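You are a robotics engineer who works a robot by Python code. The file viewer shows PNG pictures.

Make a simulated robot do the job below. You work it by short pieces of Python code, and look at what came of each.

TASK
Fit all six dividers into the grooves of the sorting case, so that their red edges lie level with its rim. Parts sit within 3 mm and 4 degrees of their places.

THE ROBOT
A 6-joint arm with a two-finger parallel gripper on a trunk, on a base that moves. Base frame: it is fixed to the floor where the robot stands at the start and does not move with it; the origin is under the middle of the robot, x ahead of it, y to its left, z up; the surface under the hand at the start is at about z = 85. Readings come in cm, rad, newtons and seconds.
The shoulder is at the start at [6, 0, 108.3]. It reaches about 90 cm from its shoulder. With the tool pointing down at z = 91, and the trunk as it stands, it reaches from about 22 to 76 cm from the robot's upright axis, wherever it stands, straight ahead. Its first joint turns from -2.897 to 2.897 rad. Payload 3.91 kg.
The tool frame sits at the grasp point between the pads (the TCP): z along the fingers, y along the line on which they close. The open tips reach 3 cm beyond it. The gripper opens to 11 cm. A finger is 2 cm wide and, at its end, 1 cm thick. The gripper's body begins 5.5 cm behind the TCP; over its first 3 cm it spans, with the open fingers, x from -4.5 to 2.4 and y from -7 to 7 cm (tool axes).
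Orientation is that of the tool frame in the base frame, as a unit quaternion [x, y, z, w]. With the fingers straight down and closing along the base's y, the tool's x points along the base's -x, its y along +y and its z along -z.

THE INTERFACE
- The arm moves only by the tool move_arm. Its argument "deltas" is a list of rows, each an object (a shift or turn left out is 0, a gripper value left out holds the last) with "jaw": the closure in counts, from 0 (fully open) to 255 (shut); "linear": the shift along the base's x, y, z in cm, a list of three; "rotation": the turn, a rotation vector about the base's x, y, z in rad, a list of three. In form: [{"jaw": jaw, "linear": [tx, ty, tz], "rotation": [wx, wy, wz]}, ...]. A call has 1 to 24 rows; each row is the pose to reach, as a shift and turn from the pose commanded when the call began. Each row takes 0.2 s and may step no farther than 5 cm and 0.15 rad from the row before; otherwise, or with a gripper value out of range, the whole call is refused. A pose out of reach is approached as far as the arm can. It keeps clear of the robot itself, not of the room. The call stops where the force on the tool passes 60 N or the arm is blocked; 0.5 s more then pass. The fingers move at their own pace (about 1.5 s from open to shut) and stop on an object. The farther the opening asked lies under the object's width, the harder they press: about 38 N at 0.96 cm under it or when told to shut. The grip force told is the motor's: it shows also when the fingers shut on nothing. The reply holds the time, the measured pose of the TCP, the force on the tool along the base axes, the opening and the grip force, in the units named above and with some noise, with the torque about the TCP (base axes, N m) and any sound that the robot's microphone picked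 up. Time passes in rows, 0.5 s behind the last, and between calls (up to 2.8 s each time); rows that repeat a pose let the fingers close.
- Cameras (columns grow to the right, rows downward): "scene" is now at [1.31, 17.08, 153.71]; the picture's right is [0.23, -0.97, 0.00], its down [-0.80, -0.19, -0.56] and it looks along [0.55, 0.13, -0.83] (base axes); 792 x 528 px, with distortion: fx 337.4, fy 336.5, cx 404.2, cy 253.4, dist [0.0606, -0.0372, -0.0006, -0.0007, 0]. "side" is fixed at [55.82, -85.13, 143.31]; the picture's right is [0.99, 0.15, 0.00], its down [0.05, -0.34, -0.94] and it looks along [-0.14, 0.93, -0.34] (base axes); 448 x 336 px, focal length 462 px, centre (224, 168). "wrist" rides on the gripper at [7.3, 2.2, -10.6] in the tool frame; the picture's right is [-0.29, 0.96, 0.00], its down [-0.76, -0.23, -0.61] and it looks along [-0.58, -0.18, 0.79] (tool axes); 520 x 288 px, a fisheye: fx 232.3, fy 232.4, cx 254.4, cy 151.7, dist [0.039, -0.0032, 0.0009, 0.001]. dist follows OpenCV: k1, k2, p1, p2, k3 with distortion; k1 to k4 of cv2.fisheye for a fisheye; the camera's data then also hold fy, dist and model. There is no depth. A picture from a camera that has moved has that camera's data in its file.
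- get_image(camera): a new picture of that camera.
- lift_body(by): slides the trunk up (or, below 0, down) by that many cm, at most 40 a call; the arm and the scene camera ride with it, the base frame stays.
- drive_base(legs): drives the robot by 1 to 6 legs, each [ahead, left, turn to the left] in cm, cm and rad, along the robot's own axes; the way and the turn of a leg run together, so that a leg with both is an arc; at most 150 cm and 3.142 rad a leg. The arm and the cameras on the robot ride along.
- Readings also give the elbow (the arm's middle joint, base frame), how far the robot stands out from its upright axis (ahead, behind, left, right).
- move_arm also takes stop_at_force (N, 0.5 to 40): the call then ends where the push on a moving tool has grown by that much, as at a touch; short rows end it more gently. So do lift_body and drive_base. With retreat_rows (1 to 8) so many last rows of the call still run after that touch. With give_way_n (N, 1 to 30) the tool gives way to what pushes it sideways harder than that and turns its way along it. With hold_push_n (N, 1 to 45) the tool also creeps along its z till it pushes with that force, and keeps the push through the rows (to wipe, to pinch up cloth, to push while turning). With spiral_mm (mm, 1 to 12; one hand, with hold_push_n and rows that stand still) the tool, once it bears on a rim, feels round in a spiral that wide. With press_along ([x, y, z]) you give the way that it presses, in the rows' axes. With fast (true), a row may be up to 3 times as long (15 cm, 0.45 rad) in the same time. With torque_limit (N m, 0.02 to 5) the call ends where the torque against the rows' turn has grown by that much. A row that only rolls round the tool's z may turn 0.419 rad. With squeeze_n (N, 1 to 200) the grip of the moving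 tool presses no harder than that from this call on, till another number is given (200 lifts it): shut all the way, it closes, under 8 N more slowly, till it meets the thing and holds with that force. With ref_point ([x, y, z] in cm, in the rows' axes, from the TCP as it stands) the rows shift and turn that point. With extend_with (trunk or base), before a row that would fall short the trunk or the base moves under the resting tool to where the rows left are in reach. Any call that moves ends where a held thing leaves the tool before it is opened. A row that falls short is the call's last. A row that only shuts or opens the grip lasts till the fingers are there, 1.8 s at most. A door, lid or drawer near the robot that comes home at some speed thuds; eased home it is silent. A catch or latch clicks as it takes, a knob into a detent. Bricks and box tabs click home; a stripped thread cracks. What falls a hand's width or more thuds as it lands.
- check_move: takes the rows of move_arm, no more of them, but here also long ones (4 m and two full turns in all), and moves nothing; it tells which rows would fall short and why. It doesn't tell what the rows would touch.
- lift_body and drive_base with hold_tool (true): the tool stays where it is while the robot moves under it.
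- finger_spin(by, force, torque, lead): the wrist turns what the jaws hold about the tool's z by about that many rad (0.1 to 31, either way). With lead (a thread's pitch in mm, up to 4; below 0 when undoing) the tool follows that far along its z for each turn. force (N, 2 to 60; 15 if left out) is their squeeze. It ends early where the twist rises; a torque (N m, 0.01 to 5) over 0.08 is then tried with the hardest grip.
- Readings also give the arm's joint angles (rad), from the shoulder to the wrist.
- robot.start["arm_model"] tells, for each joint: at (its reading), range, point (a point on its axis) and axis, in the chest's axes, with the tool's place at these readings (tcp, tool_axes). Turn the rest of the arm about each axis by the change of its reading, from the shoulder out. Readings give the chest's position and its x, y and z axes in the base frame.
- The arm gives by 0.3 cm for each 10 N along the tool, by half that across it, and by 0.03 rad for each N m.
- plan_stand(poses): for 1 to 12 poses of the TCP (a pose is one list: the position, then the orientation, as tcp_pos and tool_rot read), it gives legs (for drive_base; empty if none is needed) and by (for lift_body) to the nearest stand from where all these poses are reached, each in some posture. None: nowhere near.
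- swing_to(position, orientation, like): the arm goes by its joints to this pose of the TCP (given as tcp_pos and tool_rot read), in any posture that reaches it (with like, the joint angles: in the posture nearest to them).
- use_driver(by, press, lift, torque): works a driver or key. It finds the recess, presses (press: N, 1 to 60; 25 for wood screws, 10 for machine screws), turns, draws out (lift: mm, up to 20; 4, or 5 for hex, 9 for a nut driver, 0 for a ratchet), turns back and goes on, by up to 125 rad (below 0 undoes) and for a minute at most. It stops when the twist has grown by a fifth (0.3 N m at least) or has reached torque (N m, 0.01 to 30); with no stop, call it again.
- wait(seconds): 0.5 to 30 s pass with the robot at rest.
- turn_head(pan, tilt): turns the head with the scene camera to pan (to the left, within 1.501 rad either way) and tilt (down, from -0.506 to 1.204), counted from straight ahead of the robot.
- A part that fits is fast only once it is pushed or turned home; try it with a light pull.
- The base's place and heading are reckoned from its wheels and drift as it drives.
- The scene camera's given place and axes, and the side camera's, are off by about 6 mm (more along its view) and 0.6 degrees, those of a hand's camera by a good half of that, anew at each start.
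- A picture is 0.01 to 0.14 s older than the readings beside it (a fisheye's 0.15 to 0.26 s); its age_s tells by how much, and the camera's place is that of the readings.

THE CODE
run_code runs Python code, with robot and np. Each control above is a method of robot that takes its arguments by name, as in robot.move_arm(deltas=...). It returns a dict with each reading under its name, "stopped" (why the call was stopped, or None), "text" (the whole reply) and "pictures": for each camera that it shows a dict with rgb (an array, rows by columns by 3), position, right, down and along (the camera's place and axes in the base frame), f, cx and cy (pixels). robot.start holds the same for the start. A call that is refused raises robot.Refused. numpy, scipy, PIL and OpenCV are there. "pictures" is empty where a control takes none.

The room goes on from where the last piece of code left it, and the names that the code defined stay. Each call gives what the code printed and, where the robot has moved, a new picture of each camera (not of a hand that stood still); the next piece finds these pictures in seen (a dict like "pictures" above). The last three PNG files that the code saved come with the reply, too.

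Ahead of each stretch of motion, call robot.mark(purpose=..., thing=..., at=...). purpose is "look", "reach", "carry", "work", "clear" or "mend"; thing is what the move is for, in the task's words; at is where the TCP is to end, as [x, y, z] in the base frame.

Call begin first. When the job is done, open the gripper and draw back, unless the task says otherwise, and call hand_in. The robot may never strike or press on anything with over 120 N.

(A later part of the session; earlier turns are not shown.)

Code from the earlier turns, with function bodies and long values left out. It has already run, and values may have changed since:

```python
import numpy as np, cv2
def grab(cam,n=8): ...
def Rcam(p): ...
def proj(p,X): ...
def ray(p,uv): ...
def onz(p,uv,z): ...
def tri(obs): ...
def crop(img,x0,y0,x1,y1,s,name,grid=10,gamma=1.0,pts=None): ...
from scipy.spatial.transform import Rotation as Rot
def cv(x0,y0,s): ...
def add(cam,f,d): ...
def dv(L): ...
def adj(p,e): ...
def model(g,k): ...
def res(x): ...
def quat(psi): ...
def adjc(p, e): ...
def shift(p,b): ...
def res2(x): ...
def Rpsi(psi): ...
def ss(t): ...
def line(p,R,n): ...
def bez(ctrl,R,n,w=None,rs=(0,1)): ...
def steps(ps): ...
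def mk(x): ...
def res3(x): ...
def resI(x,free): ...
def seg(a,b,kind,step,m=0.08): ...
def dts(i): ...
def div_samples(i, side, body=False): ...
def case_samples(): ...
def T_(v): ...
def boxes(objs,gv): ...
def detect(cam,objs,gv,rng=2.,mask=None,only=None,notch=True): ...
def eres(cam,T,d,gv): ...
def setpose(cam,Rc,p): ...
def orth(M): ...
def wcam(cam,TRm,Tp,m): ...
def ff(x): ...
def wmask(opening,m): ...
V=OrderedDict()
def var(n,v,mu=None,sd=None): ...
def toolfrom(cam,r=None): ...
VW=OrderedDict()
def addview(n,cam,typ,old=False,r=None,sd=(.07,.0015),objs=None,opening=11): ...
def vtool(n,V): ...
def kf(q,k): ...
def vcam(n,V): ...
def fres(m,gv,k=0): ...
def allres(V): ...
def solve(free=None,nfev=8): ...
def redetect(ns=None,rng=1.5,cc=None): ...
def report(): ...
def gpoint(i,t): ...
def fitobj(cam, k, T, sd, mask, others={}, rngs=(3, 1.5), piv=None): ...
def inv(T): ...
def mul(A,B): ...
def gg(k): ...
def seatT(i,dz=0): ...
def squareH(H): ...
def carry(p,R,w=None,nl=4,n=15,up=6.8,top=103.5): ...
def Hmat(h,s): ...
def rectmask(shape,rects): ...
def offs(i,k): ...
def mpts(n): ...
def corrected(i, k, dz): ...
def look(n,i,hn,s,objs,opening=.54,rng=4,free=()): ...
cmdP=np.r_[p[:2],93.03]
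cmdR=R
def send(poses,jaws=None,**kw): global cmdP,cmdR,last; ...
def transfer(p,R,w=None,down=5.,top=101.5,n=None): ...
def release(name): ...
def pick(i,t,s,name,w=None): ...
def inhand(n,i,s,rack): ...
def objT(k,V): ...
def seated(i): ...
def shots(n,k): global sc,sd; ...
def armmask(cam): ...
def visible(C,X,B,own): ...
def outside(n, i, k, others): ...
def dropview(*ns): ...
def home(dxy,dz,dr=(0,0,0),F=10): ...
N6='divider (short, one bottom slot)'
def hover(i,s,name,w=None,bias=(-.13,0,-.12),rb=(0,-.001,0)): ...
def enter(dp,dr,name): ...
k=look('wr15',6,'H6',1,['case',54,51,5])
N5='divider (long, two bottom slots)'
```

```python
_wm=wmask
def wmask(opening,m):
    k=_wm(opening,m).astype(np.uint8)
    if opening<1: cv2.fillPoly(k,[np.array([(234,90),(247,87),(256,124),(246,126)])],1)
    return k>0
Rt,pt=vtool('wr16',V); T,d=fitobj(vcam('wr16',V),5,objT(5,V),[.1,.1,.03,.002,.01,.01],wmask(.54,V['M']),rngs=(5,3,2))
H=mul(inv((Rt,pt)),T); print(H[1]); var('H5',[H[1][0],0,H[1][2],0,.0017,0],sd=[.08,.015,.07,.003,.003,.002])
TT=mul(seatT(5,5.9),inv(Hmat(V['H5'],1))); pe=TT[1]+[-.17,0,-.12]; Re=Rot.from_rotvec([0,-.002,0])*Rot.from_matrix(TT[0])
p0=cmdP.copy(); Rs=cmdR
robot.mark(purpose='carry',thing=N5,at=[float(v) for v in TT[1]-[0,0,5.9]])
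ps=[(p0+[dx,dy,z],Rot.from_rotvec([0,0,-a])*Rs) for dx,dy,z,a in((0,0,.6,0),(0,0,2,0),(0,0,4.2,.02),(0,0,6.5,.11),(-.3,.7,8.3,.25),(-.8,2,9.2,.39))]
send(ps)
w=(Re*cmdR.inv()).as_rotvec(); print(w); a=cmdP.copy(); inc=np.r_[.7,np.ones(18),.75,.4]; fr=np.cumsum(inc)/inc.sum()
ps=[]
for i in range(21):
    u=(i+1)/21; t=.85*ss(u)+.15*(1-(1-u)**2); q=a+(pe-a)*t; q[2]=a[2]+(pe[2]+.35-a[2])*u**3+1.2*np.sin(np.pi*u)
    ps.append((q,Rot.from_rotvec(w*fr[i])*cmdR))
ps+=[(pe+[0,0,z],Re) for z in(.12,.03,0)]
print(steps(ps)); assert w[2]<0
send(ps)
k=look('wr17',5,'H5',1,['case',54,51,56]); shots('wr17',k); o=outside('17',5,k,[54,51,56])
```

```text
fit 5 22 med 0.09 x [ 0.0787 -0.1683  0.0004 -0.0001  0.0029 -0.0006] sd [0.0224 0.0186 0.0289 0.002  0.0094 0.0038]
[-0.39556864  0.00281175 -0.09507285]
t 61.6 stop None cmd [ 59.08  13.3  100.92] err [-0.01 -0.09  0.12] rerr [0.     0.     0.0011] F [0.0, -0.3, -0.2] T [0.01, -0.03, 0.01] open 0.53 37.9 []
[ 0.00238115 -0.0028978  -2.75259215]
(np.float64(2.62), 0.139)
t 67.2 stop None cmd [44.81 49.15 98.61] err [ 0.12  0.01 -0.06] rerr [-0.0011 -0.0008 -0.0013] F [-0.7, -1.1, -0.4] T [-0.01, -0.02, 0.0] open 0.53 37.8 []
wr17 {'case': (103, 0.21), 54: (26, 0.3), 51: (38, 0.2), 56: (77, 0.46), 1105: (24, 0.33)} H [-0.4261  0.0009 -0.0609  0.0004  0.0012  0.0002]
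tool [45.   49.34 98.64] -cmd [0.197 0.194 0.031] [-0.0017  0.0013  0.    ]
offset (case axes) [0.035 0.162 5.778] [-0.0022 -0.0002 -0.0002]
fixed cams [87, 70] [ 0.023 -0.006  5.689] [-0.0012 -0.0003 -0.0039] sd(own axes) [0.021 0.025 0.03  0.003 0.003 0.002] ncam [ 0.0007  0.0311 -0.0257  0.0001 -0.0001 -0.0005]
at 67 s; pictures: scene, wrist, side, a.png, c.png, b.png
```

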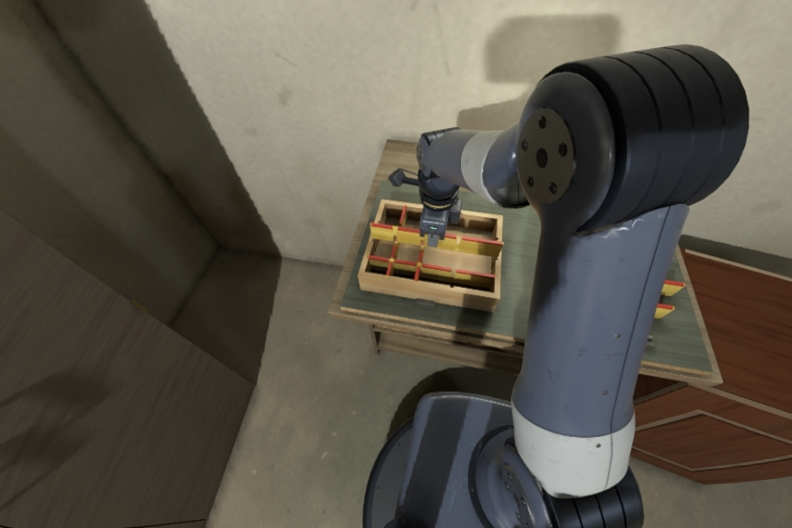

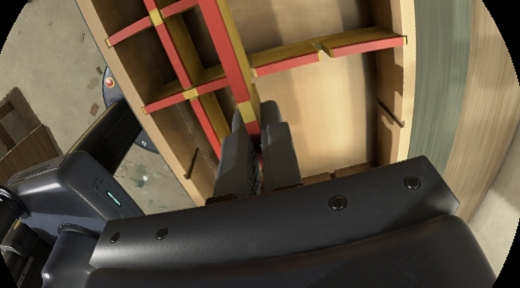

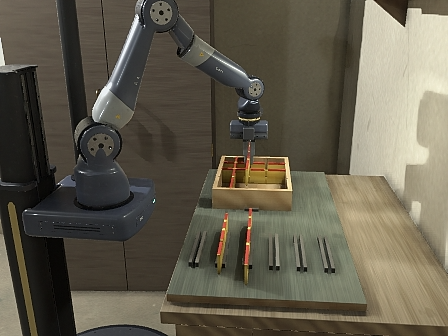

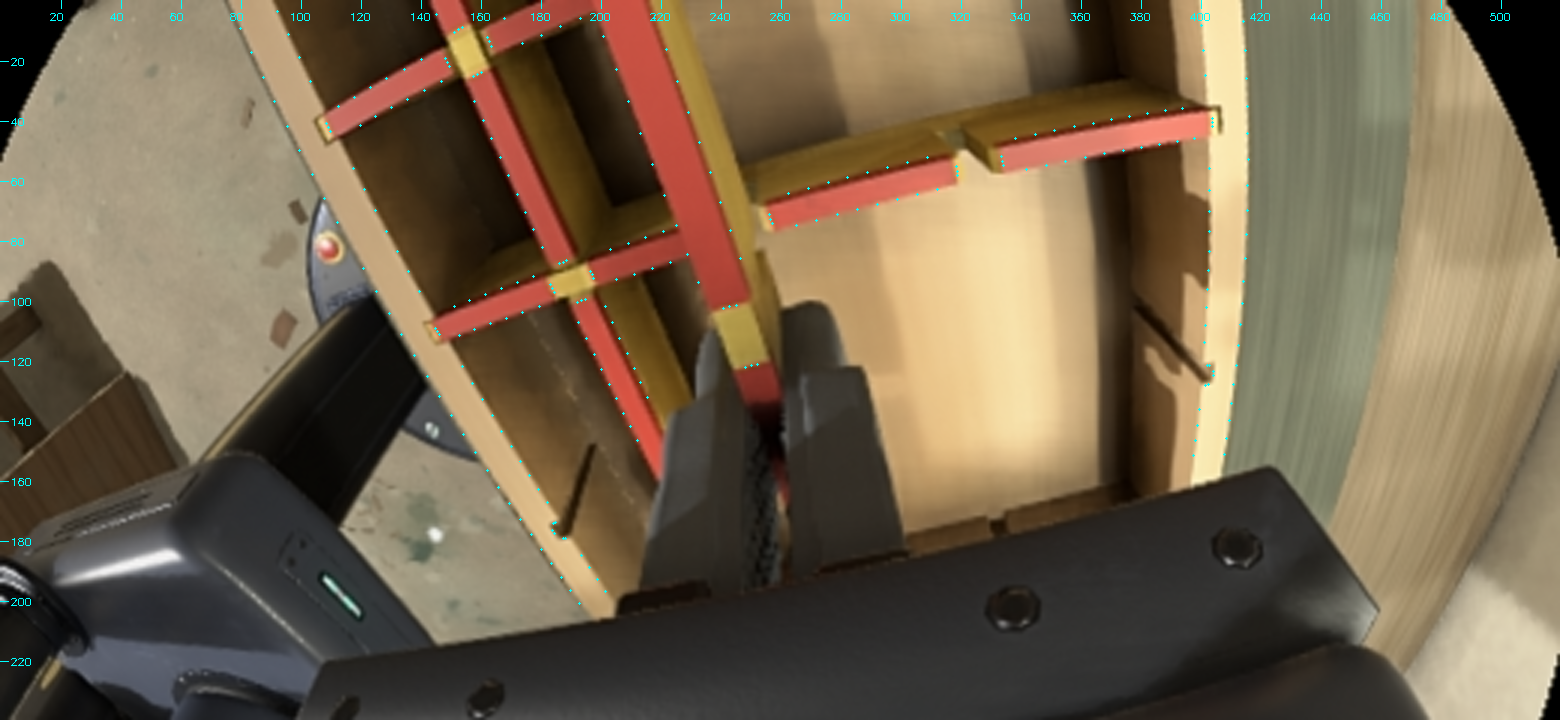

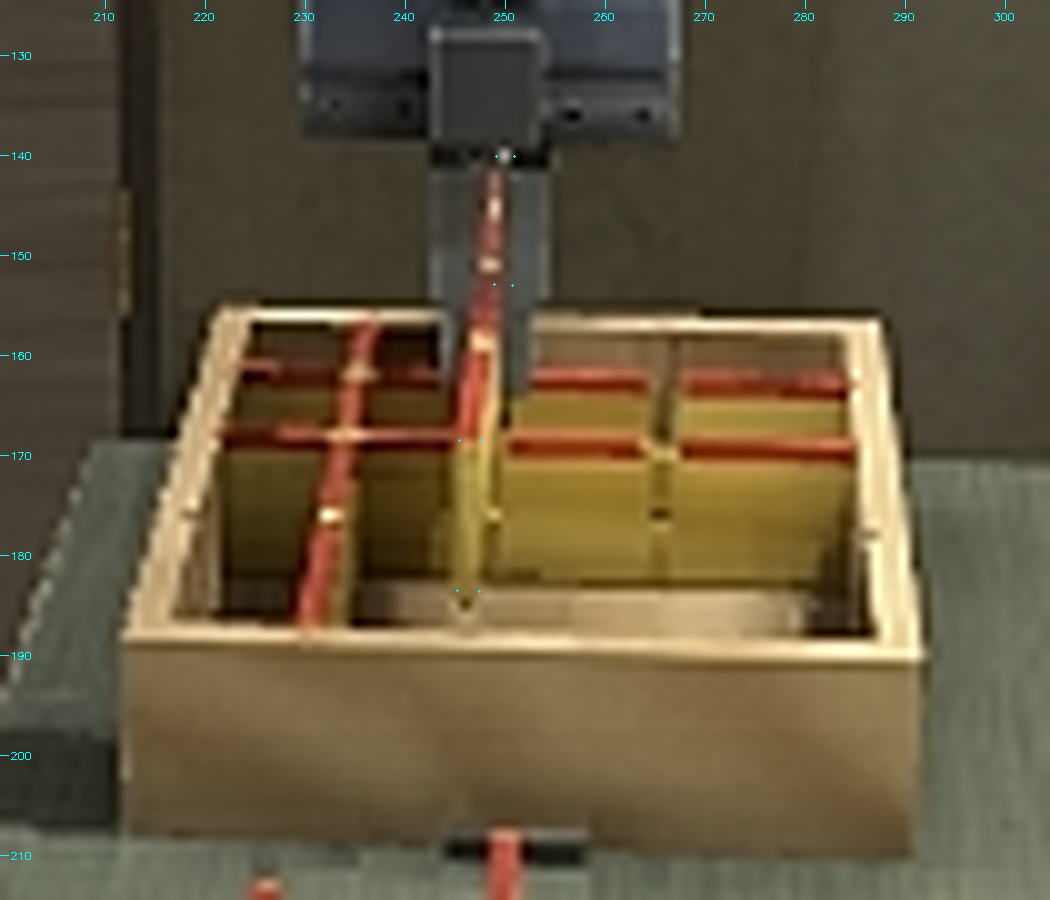

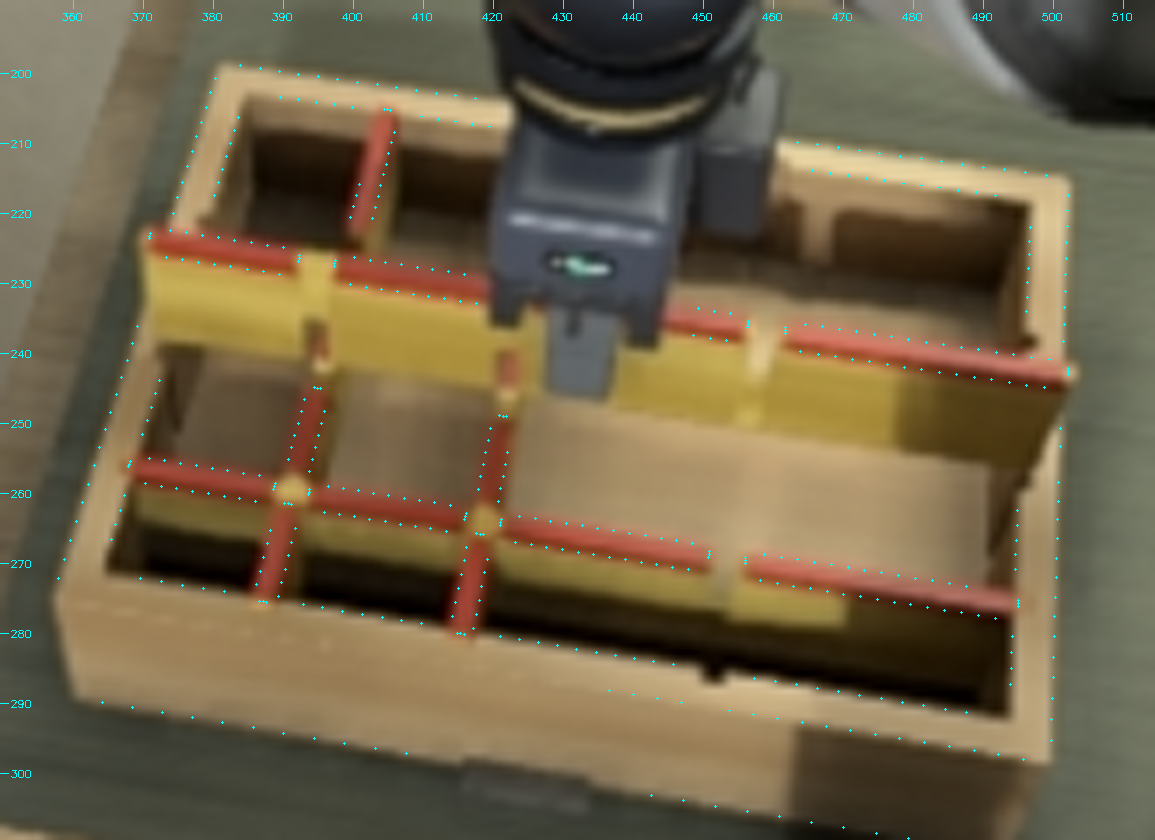

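```python
enter((.02,0.0,5.83),(-.001,0,-.001),N5)
k=look('wr18',5,'H5',1,['case',54,51,56],free=['S4','S1','S6']); shots('wr18',k); o=outside('18',5,k,[54,51,56]); print([V[s].round(3) for s in('S4','S1','S6')])
```

```text
t 69.1 stop None cmd [44.79 49.15 96.68] err [ 0.01 -0.07  0.02] rerr [-0.0035  0.0005  0.0005] F [0.5, -0.3, -0.5] T [-0.01, 0.0, 0.06] open 0.53 37.6 []
wr18 {'case': (92, 0.11), 54: (23, 0.09), 51: (33, 0.13), 56: (75, 0.36), 1205: (24, 0.24)} H [-0.4306 -0.0041 -0.0508  0.0008  0.0009 -0.0001]
tool [45.01 49.24 96.85] -cmd [0.218 0.091 0.166] [-0.0034 -0.0003 -0.0004]
offset (case axes) [0.028 0.054 3.973] [-0.0032 -0.0013  0.0007]
fixed cams [87, 89] [-0.019  0.004  3.809] [-0.003  -0.0015 -0.0007] sd(own axes) [0.018 0.026 0.028 0.003 0.003 0.002] ncam [ 0.003   0.0247 -0.0322  0.     -0.0002 -0.0003]
[array([ 0.014, -0.023,  0.031,  0.001, -0.001, -0.001]), array([-0.009,  0.002,  0.049,  0.001,  0.002,  0.   ]), array([-0.036,  0.025,  0.013, -0.   ,  0.003, -0.001])]
at 69 s; pictures: scene, wrist, side, a.png, c.png, b.png
```

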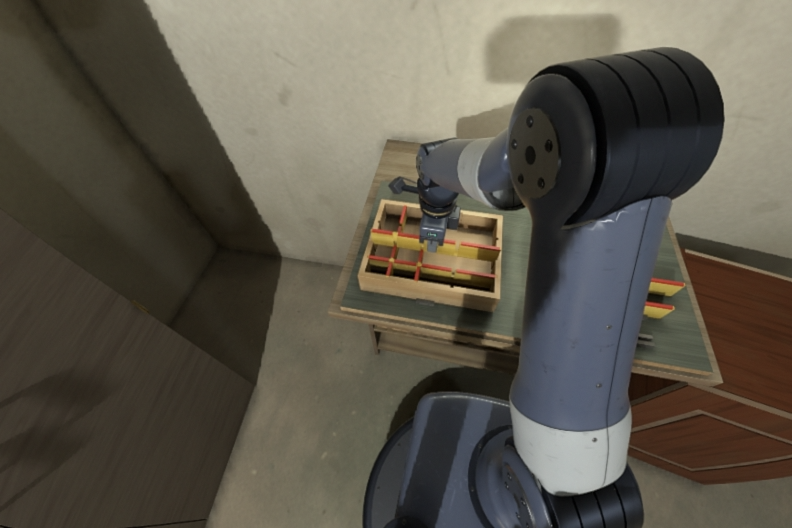

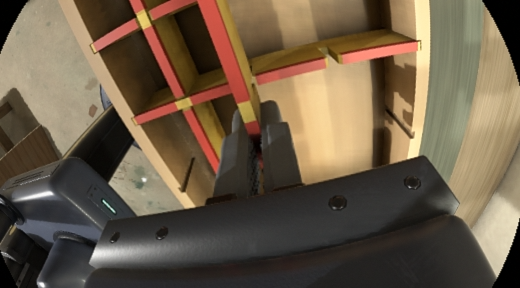

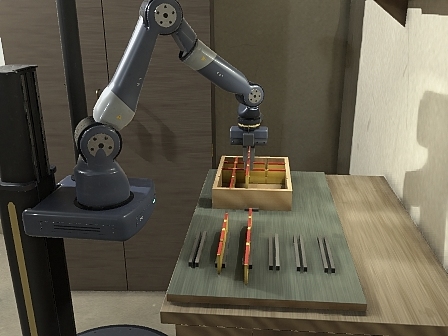

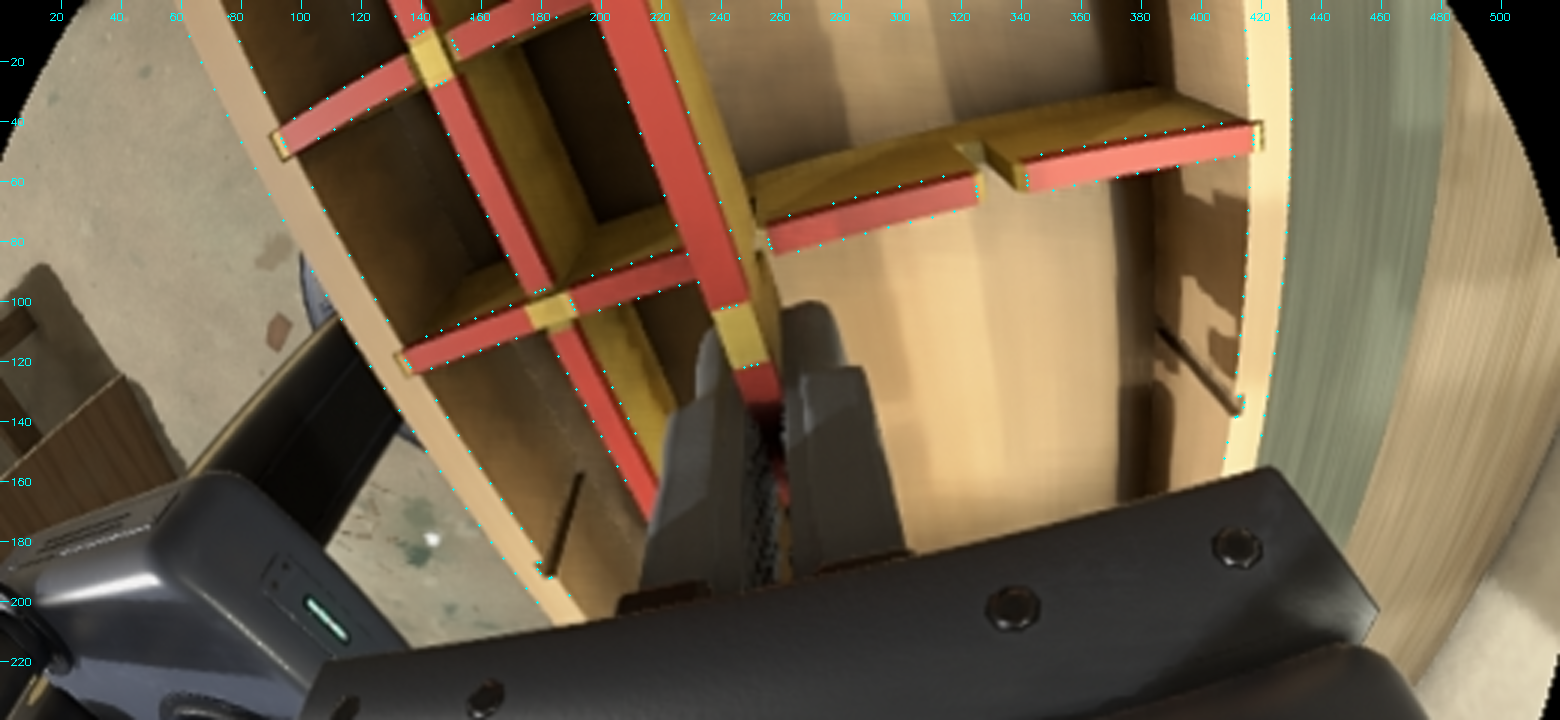

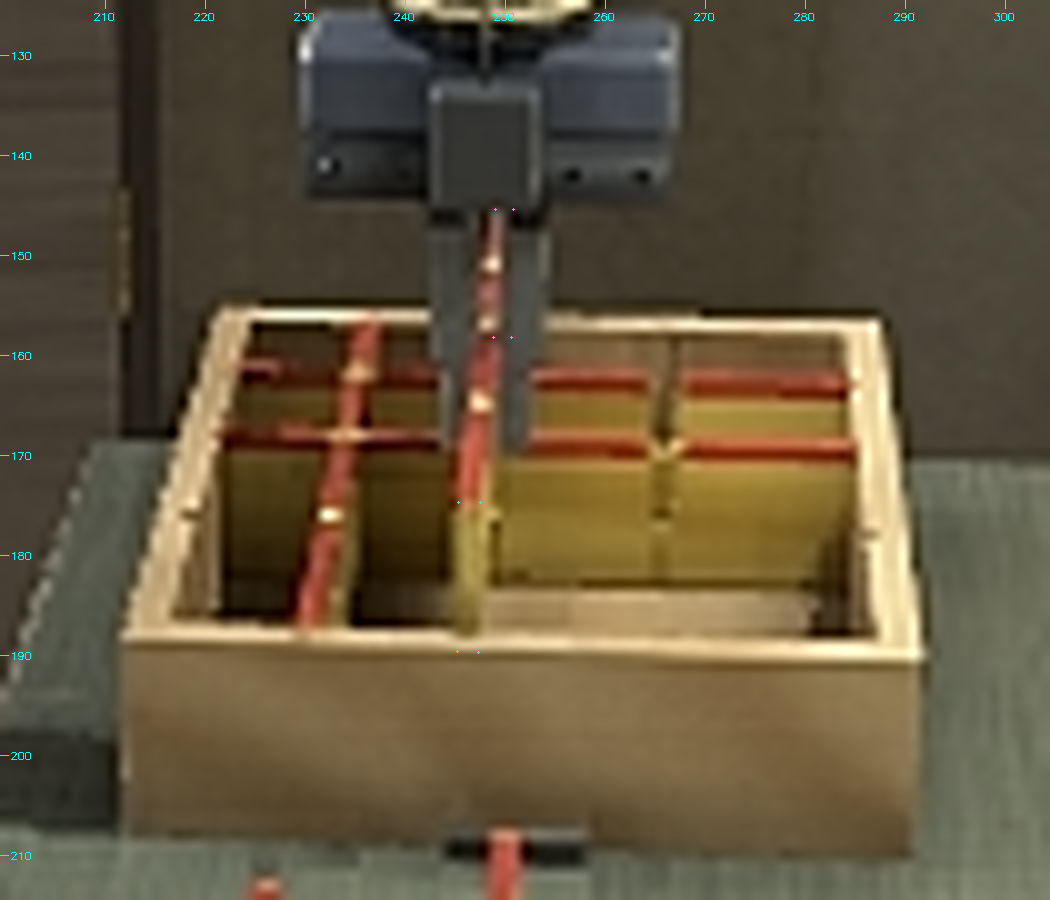

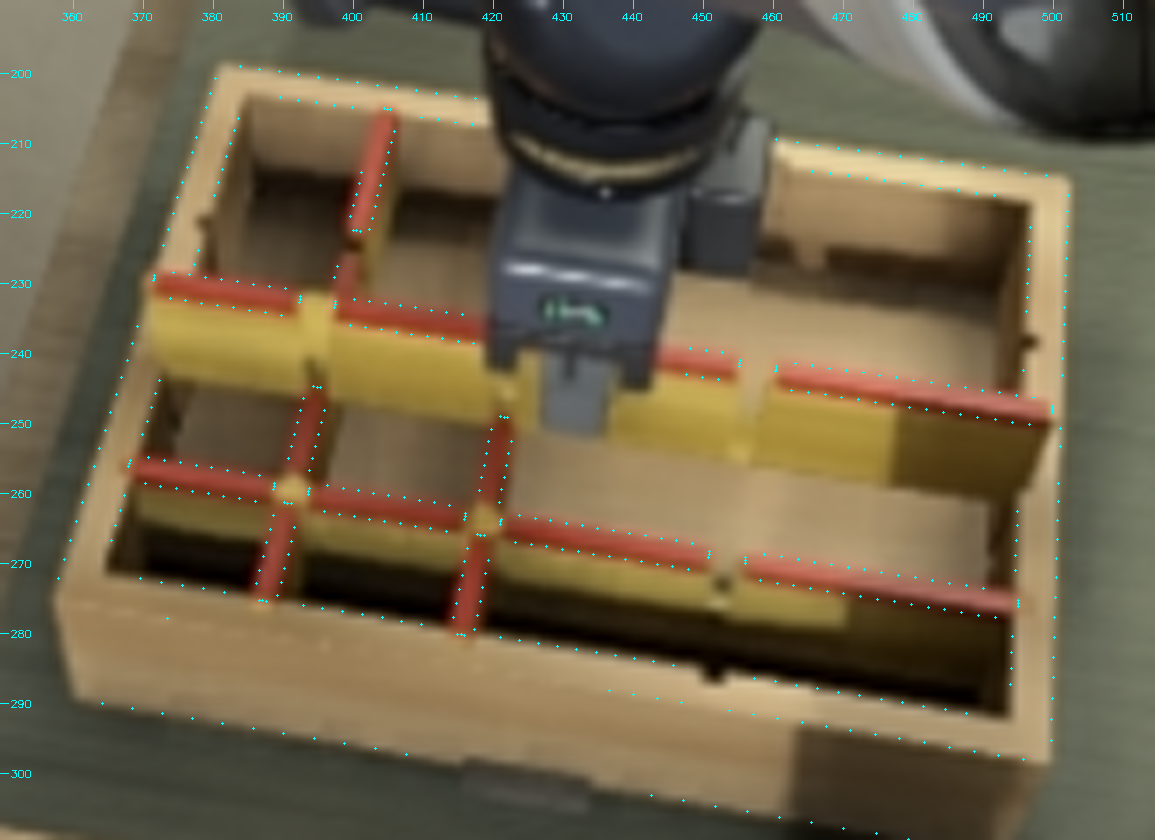

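```python
home((0,0.0),3.92,(.002,0,0))
k=look('wr19',5,'H5',1,['case',54,51,56],free=['S4','S1','S6']); shots('wr19',k); o=outside('19',5,k,[54,51,56]); print([V[s].round(3) for s in('S4','S1','S6')])
```

```text
t 72.4 stop stopped in row 12: the force on the tool changed by as much as was asked; the commanded pose now lies on the row's line, as far along as the tool got cmd [44.79 49.15 92.93] err [ 0.05 -0.12  0.05] rerr [-0.0027  0.0006 -0.0023] F [-0.2, 0.5, -0.8] T [-0.01, 0.01, 0.03] open 0.53 37.5 []
wr19 {'case': (70, 0.18), 54: (25, 0.22), 51: (42, 0.08), 56: (67, 0.07), 1305: (24, 0.41)} H [-0.4402 -0.0073 -0.0324  0.0013  0.0006 -0.0004]
tool [44.98 49.14 92.92] -cmd [ 0.188 -0.004 -0.006] [-0.0028 -0.0005 -0.0034]
offset (case axes) [-0.011 -0.05   0.031] [-0.001  -0.0012 -0.0021]
fixed cams [84, 59] [ 0.013 -0.068  0.045] [-0.0023 -0.0013 -0.0051] sd(own axes) [0.023 0.03  0.036 0.003 0.003 0.002] ncam [ 0.0054  0.0311 -0.012  -0.0001 -0.0001 -0.0005]
[array([ 0.015, -0.022,  0.03 ,  0.001, -0.002, -0.001]), array([-0.01 , -0.006,  0.049,  0.001,  0.001,  0.   ]), array([-0.021,  0.019,  0.025, -0.001,  0.003, -0.001])]
at 72 s; pictures: scene, wrist, side, a.png, c.png, b.png
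```

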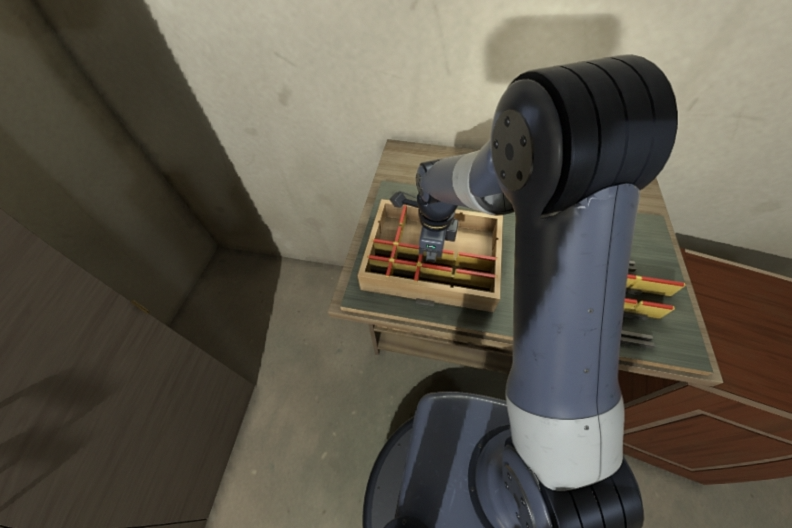

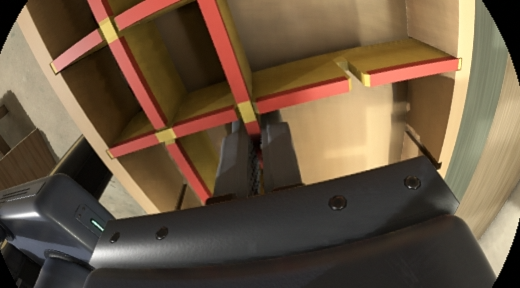

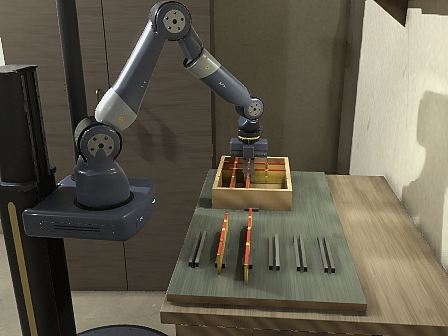

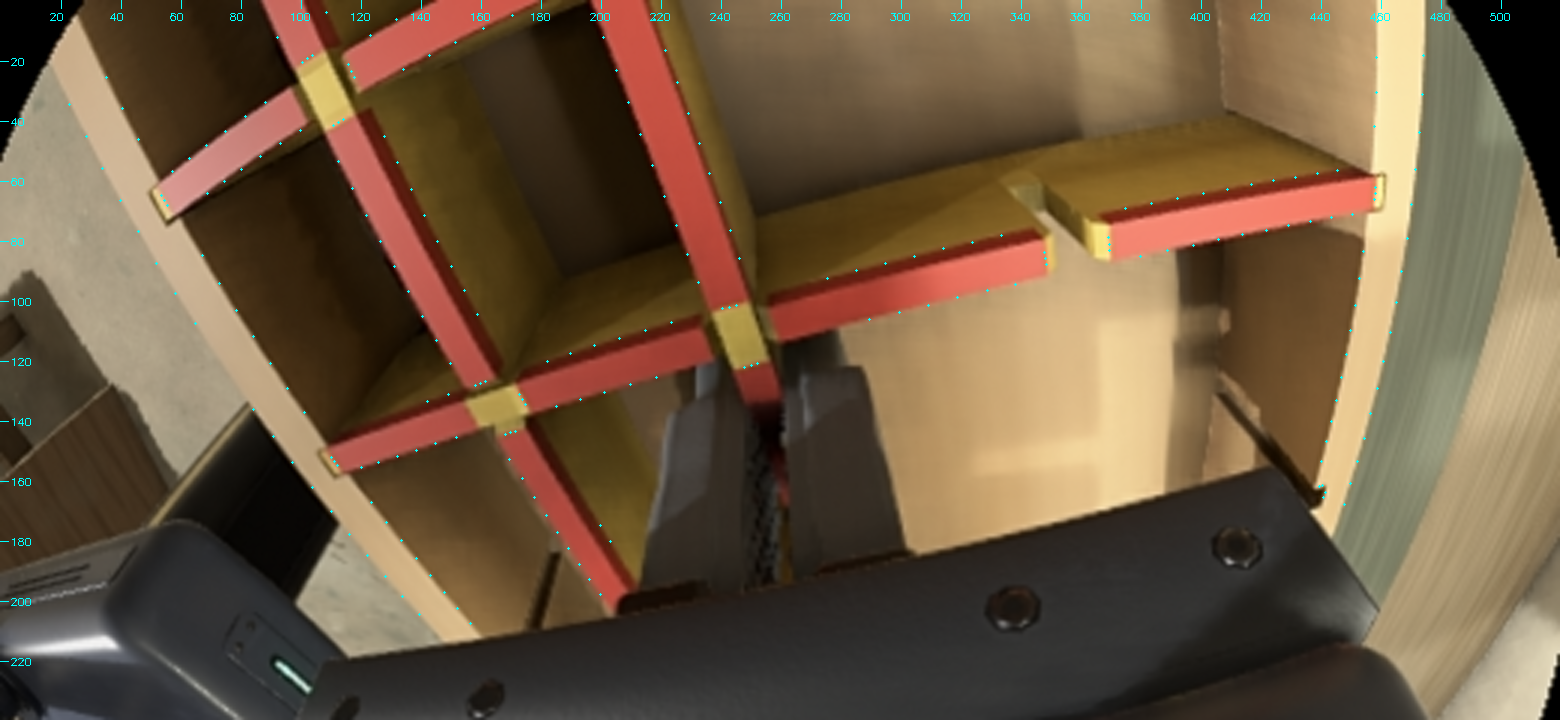

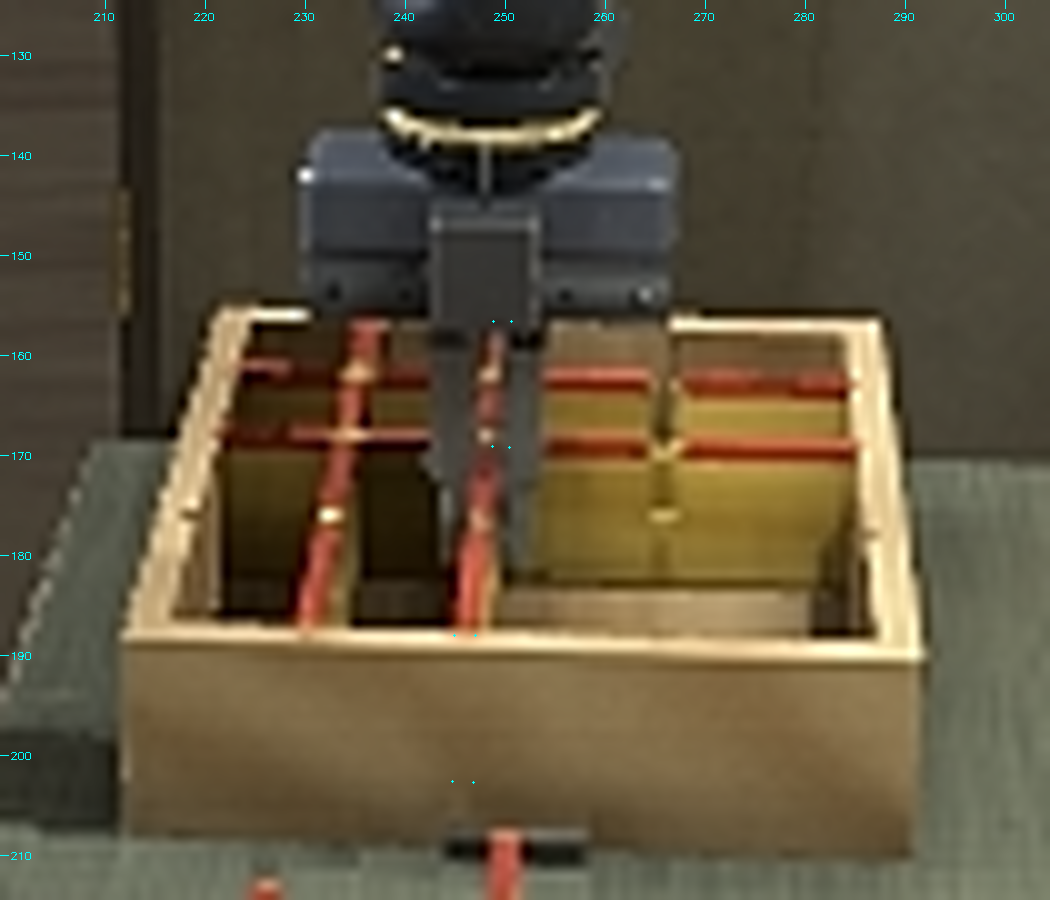

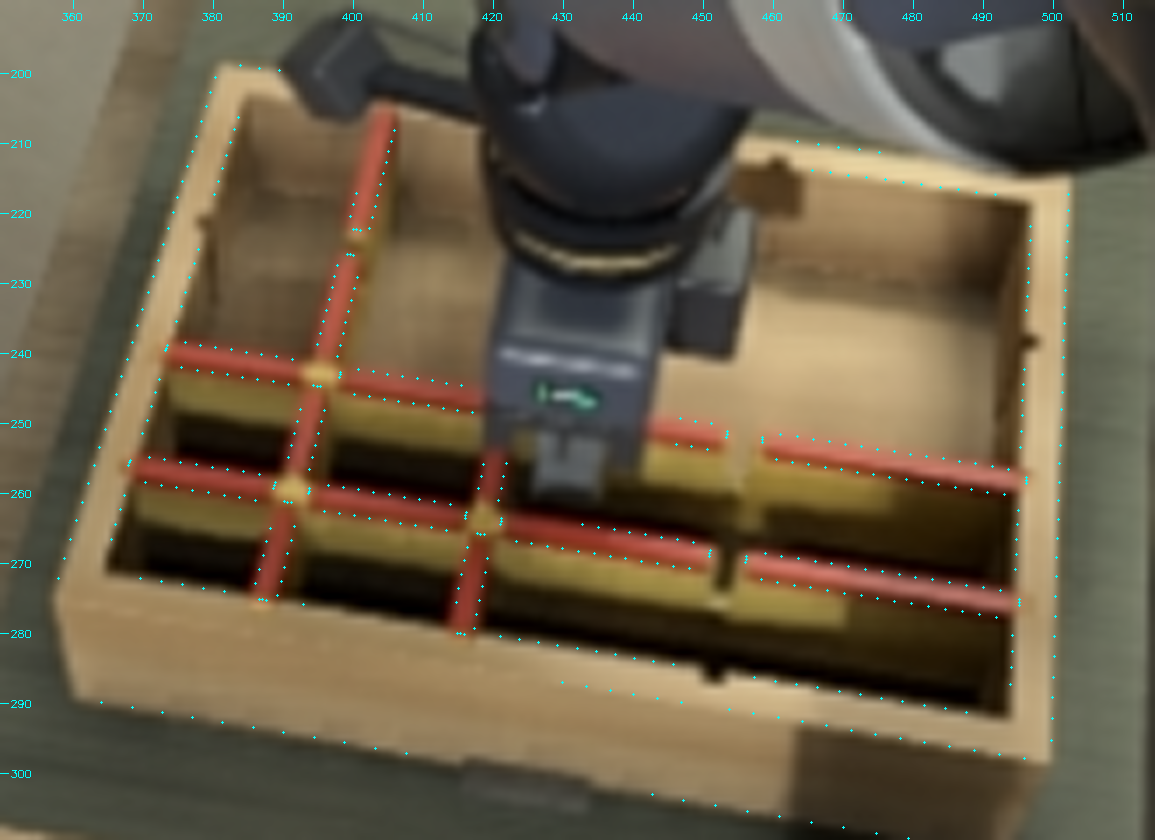

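```python
seated(5); dropview('sc17','sd17','sc18','sd18','sc19','sd19','wr17','wr18')
release(N5)
N2='divider (short, two bottom slots)'
r=pick(2,-.8,1,N2)
inhand('wr20',2,1,[3])
assert not r['stopped'] and .45<r['opening']<.6 and abs(V['H2'][0]-.85)<.3
hover(2,1,N2,rb=(0,.001,.004),bias=(-.08,.04,-.12))
k=look('wr21',2,'H2',1,['case',54,51,56,55]); shots('wr21',k); o=outside('21',2,k,[54,51,56,55])
```

```text
t 74.1 stop None cmd [44.79 49.15 97.43] err [ 0.13 -0.05  0.  ] rerr [-0.0041  0.002  -0.0023] F [0.1, 0.0, 0.0] T [0.0, -0.01, 0.0] open 2.39 0.1 []
17 (np.float64(4.54), 0.0)
t 78.6 stop None cmd [41.9   9.8  91.72] err [ 0.02 -0.15 -0.01] rerr [-0.0043  0.0013 -0.0009] F [1.8, 0.7, 0.4] T [0.04, -0.03, 0.06] open 0.51 38.4 ['mean force: [1.41, 0.93, 1.04]']
tool [42.    9.76 91.72] [ 0.099 -0.04  -0.001] [-0.0033  0.0004 -0.0005]
 fit 2 21 med 0.21 x [-0.0115 -0.0318 -0.0331 -0.0002  0.0039  0.0004] sd [0.0251 0.0114 0.0242 0.002  0.0096 0.0063]
[[-0.0016  1.     -0.0031]
 [ 1.      0.0016  0.0034]
 [ 0.0034 -0.0031 -1.    ]] [ 0.848 -0.005 -0.05 ]
[ 0.8477  0.     -0.0505  0.      0.0031  0.    ]
22 (np.float64(3.8), 0.142)
t 83.2 stop None cmd [47.45 43.9  98.66] err [ 0.07  0.02 -0.04] rerr [-0.002  -0.002  -0.0041] F [0.6, -0.3, -1.4] T [-0.02, 0.01, 0.02] open 0.51 37.9 []
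wr21 {'case': (123, 0.13), 54: (54, 0.15), 51: (31, 0.23), 56: (53, 0.17), 55: (102, 0.28), 1402: (21, 0.48)} H [ 0.8415 -0.0003 -0.0196  0.0003  0.0028 -0.    ]
tool [47.53 43.82 98.63] -cmd [ 0.079 -0.085 -0.034] [ 0.0015 -0.0031 -0.0022]
offset (case axes) [ 0.004 -0.047  5.713] [ 0.0011 -0.0025  0.0018]
fixed cams [33, 61] [-0.019 -0.016  5.666] [ 0.0013 -0.0013  0.001 ] sd(own axes) [0.034 0.028 0.03  0.003 0.003 0.005] ncam [ 0.0076  0.0383 -0.0261 -0.0001 -0.0003 -0.0004]
at 83 s; pictures: scene, wrist, side, a.png, c.png, b.png
```

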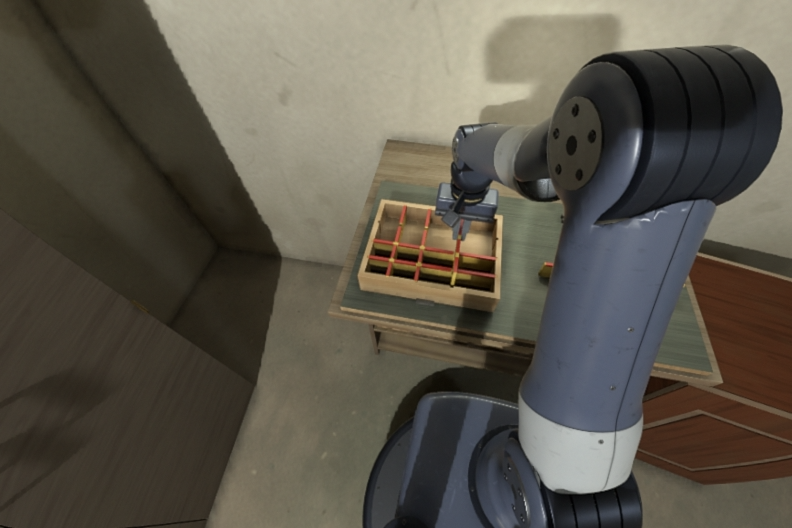

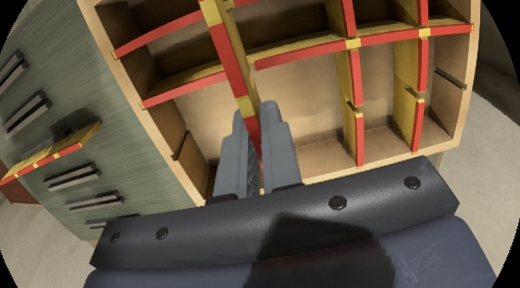

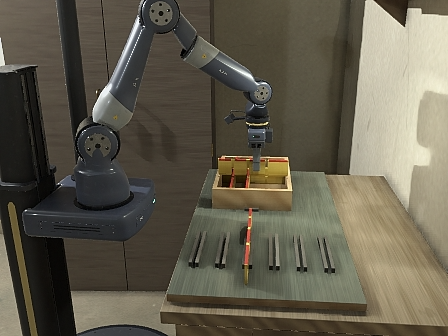

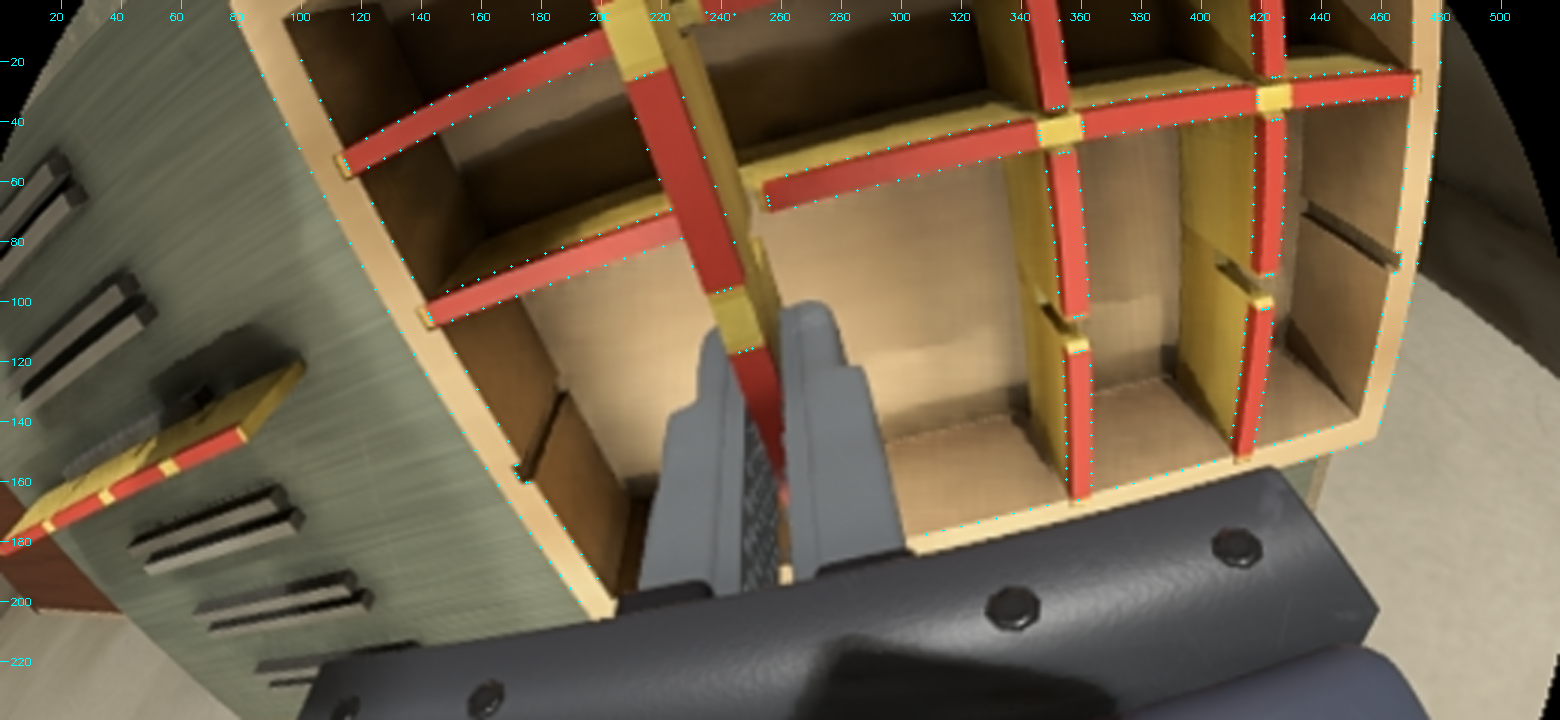

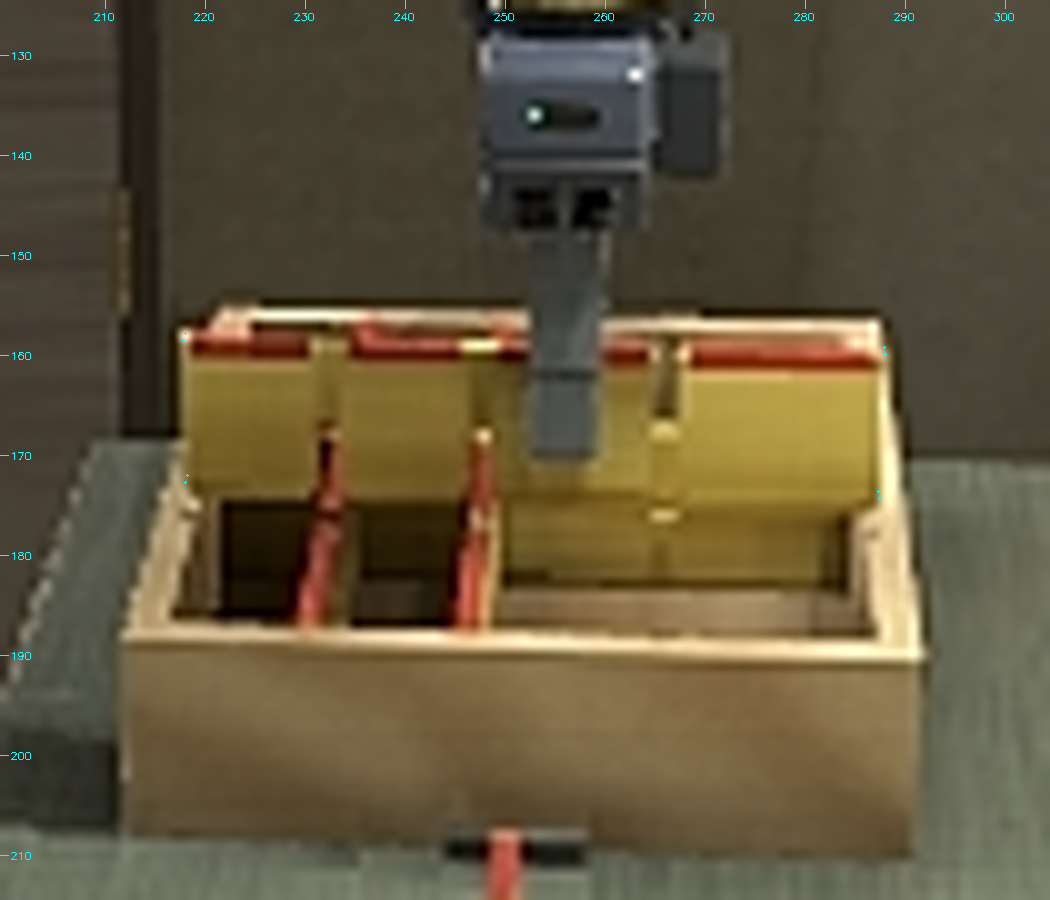

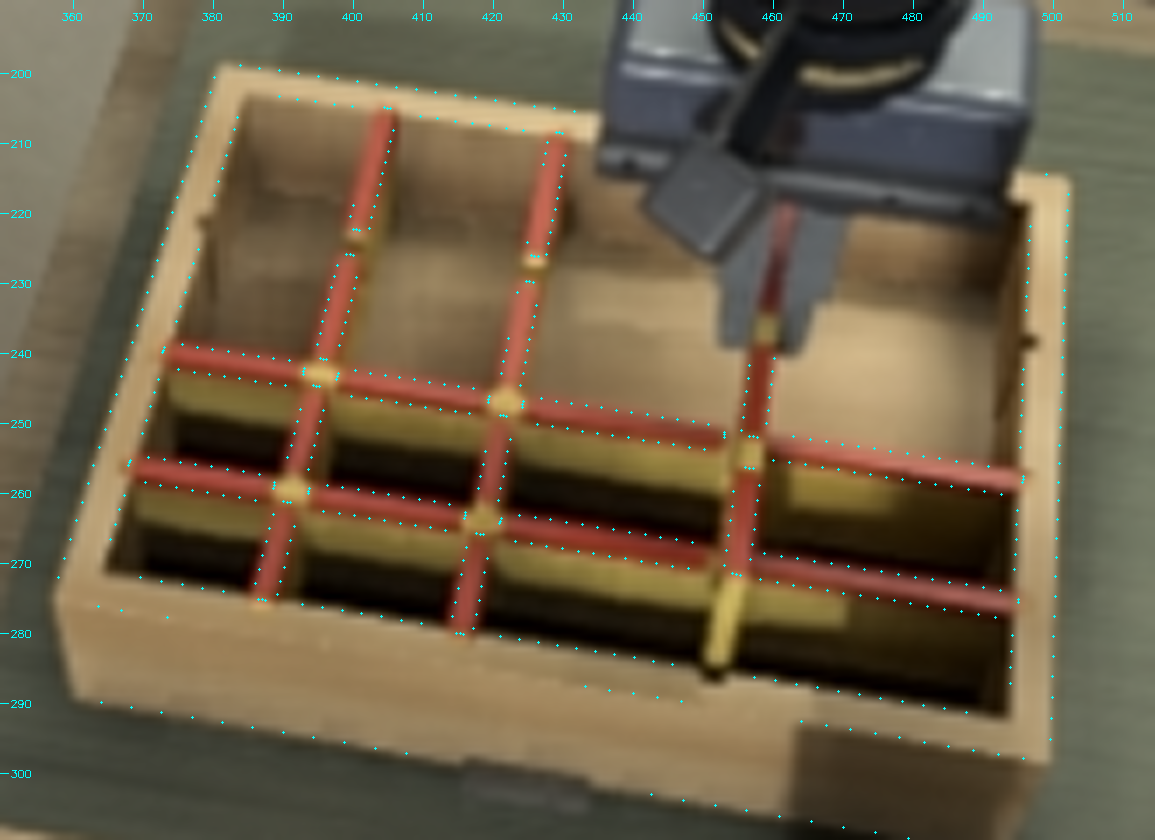

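```python
r=enter((0,-.05,5.82),(.001,0,.001),N2)
k=look('wr22',2,'H2',1,['case',54,51,56,55],free=['S5']); dp,dr=offs(2,k)
if not r['stopped'] and np.abs(r['ft_force']).max()<4 and np.abs(r['ft_torque']).max()<.2 and np.abs(dp[:2]).max()<.13 and abs(V['H2'][4]-.003)<.003:
    home(-dp[:2]*.8+np.array(r['ft_force'][:2])*.01,dp[2]-.03)
    k=look('wr23',2,'H2',1,['case',54,51,56,55],free=['S5']); shots('wr23',k); o=outside('23',2,k,[54,51,56,55])
else:
    shots('wr22',k)
```

```text
t 85.3 stop None cmd [47.45 43.95 96.74] err [ 0.03  0.02 -0.26] rerr [-0.001  -0.0019 -0.0031] F [-0.4, 0.3, 0.1] T [0.02, -0.01, 0.04] open 0.51 38.0 []
wr22 {'case': (97, 0.13), 54: (49, 0.08), 51: (35, 0.11), 56: (40, 0.3), 55: (100, 0.16), 1502: (20, 0.42)} H [ 0.8385 -0.0036 -0.012   0.0006  0.0026 -0.0002]
tool [47.47 43.79 96.63] -cmd [ 0.021 -0.163 -0.105] [ 0.0024 -0.0028 -0.0023]
offset (case axes) [-0.054 -0.074  3.715] [ 0.0007 -0.0023  0.0009]
offset (case axes) [-0.054 -0.074  3.715] [ 0.0007 -0.0023  0.0009]
t 87.9 stop None cmd [47.49 44.02 92.8 ] err [0.16 0.01 0.12] rerr [ 0.0009  0.0001 -0.0031] F [-1.1, -0.1, 3.8] T [0.03, -0.13, 0.0] open 0.51 38.2 []
wr23 {'case': (70, 0.12), 54: (44, 0.08), 51: (42, 0.14), 56: (32, 0.23), 55: (76, 0.11), 1602: (21, 0.18)} H [ 0.8372 -0.0068 -0.0072  0.0009  0.0025 -0.0004]
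tool [47.52 43.85 92.96] -cmd [ 0.03  -0.162  0.157] [ 0.0025 -0.0021 -0.0037]
offset (case axes) [-0.003 -0.015  0.038] [ 0.0005 -0.0017 -0.0003]
fixed cams [33, 44] [-0.038 -0.008  0.07 ] [ 0.0008  0.0032 -0.0039] sd(own axes) [0.036 0.036 0.032 0.003 0.003 0.005] ncam [ 0.0131  0.0491 -0.0318  0.     -0.0003  0.0005]
at 88 s; pictures: scene, wrist, side, a.png, c.png, b.png
```

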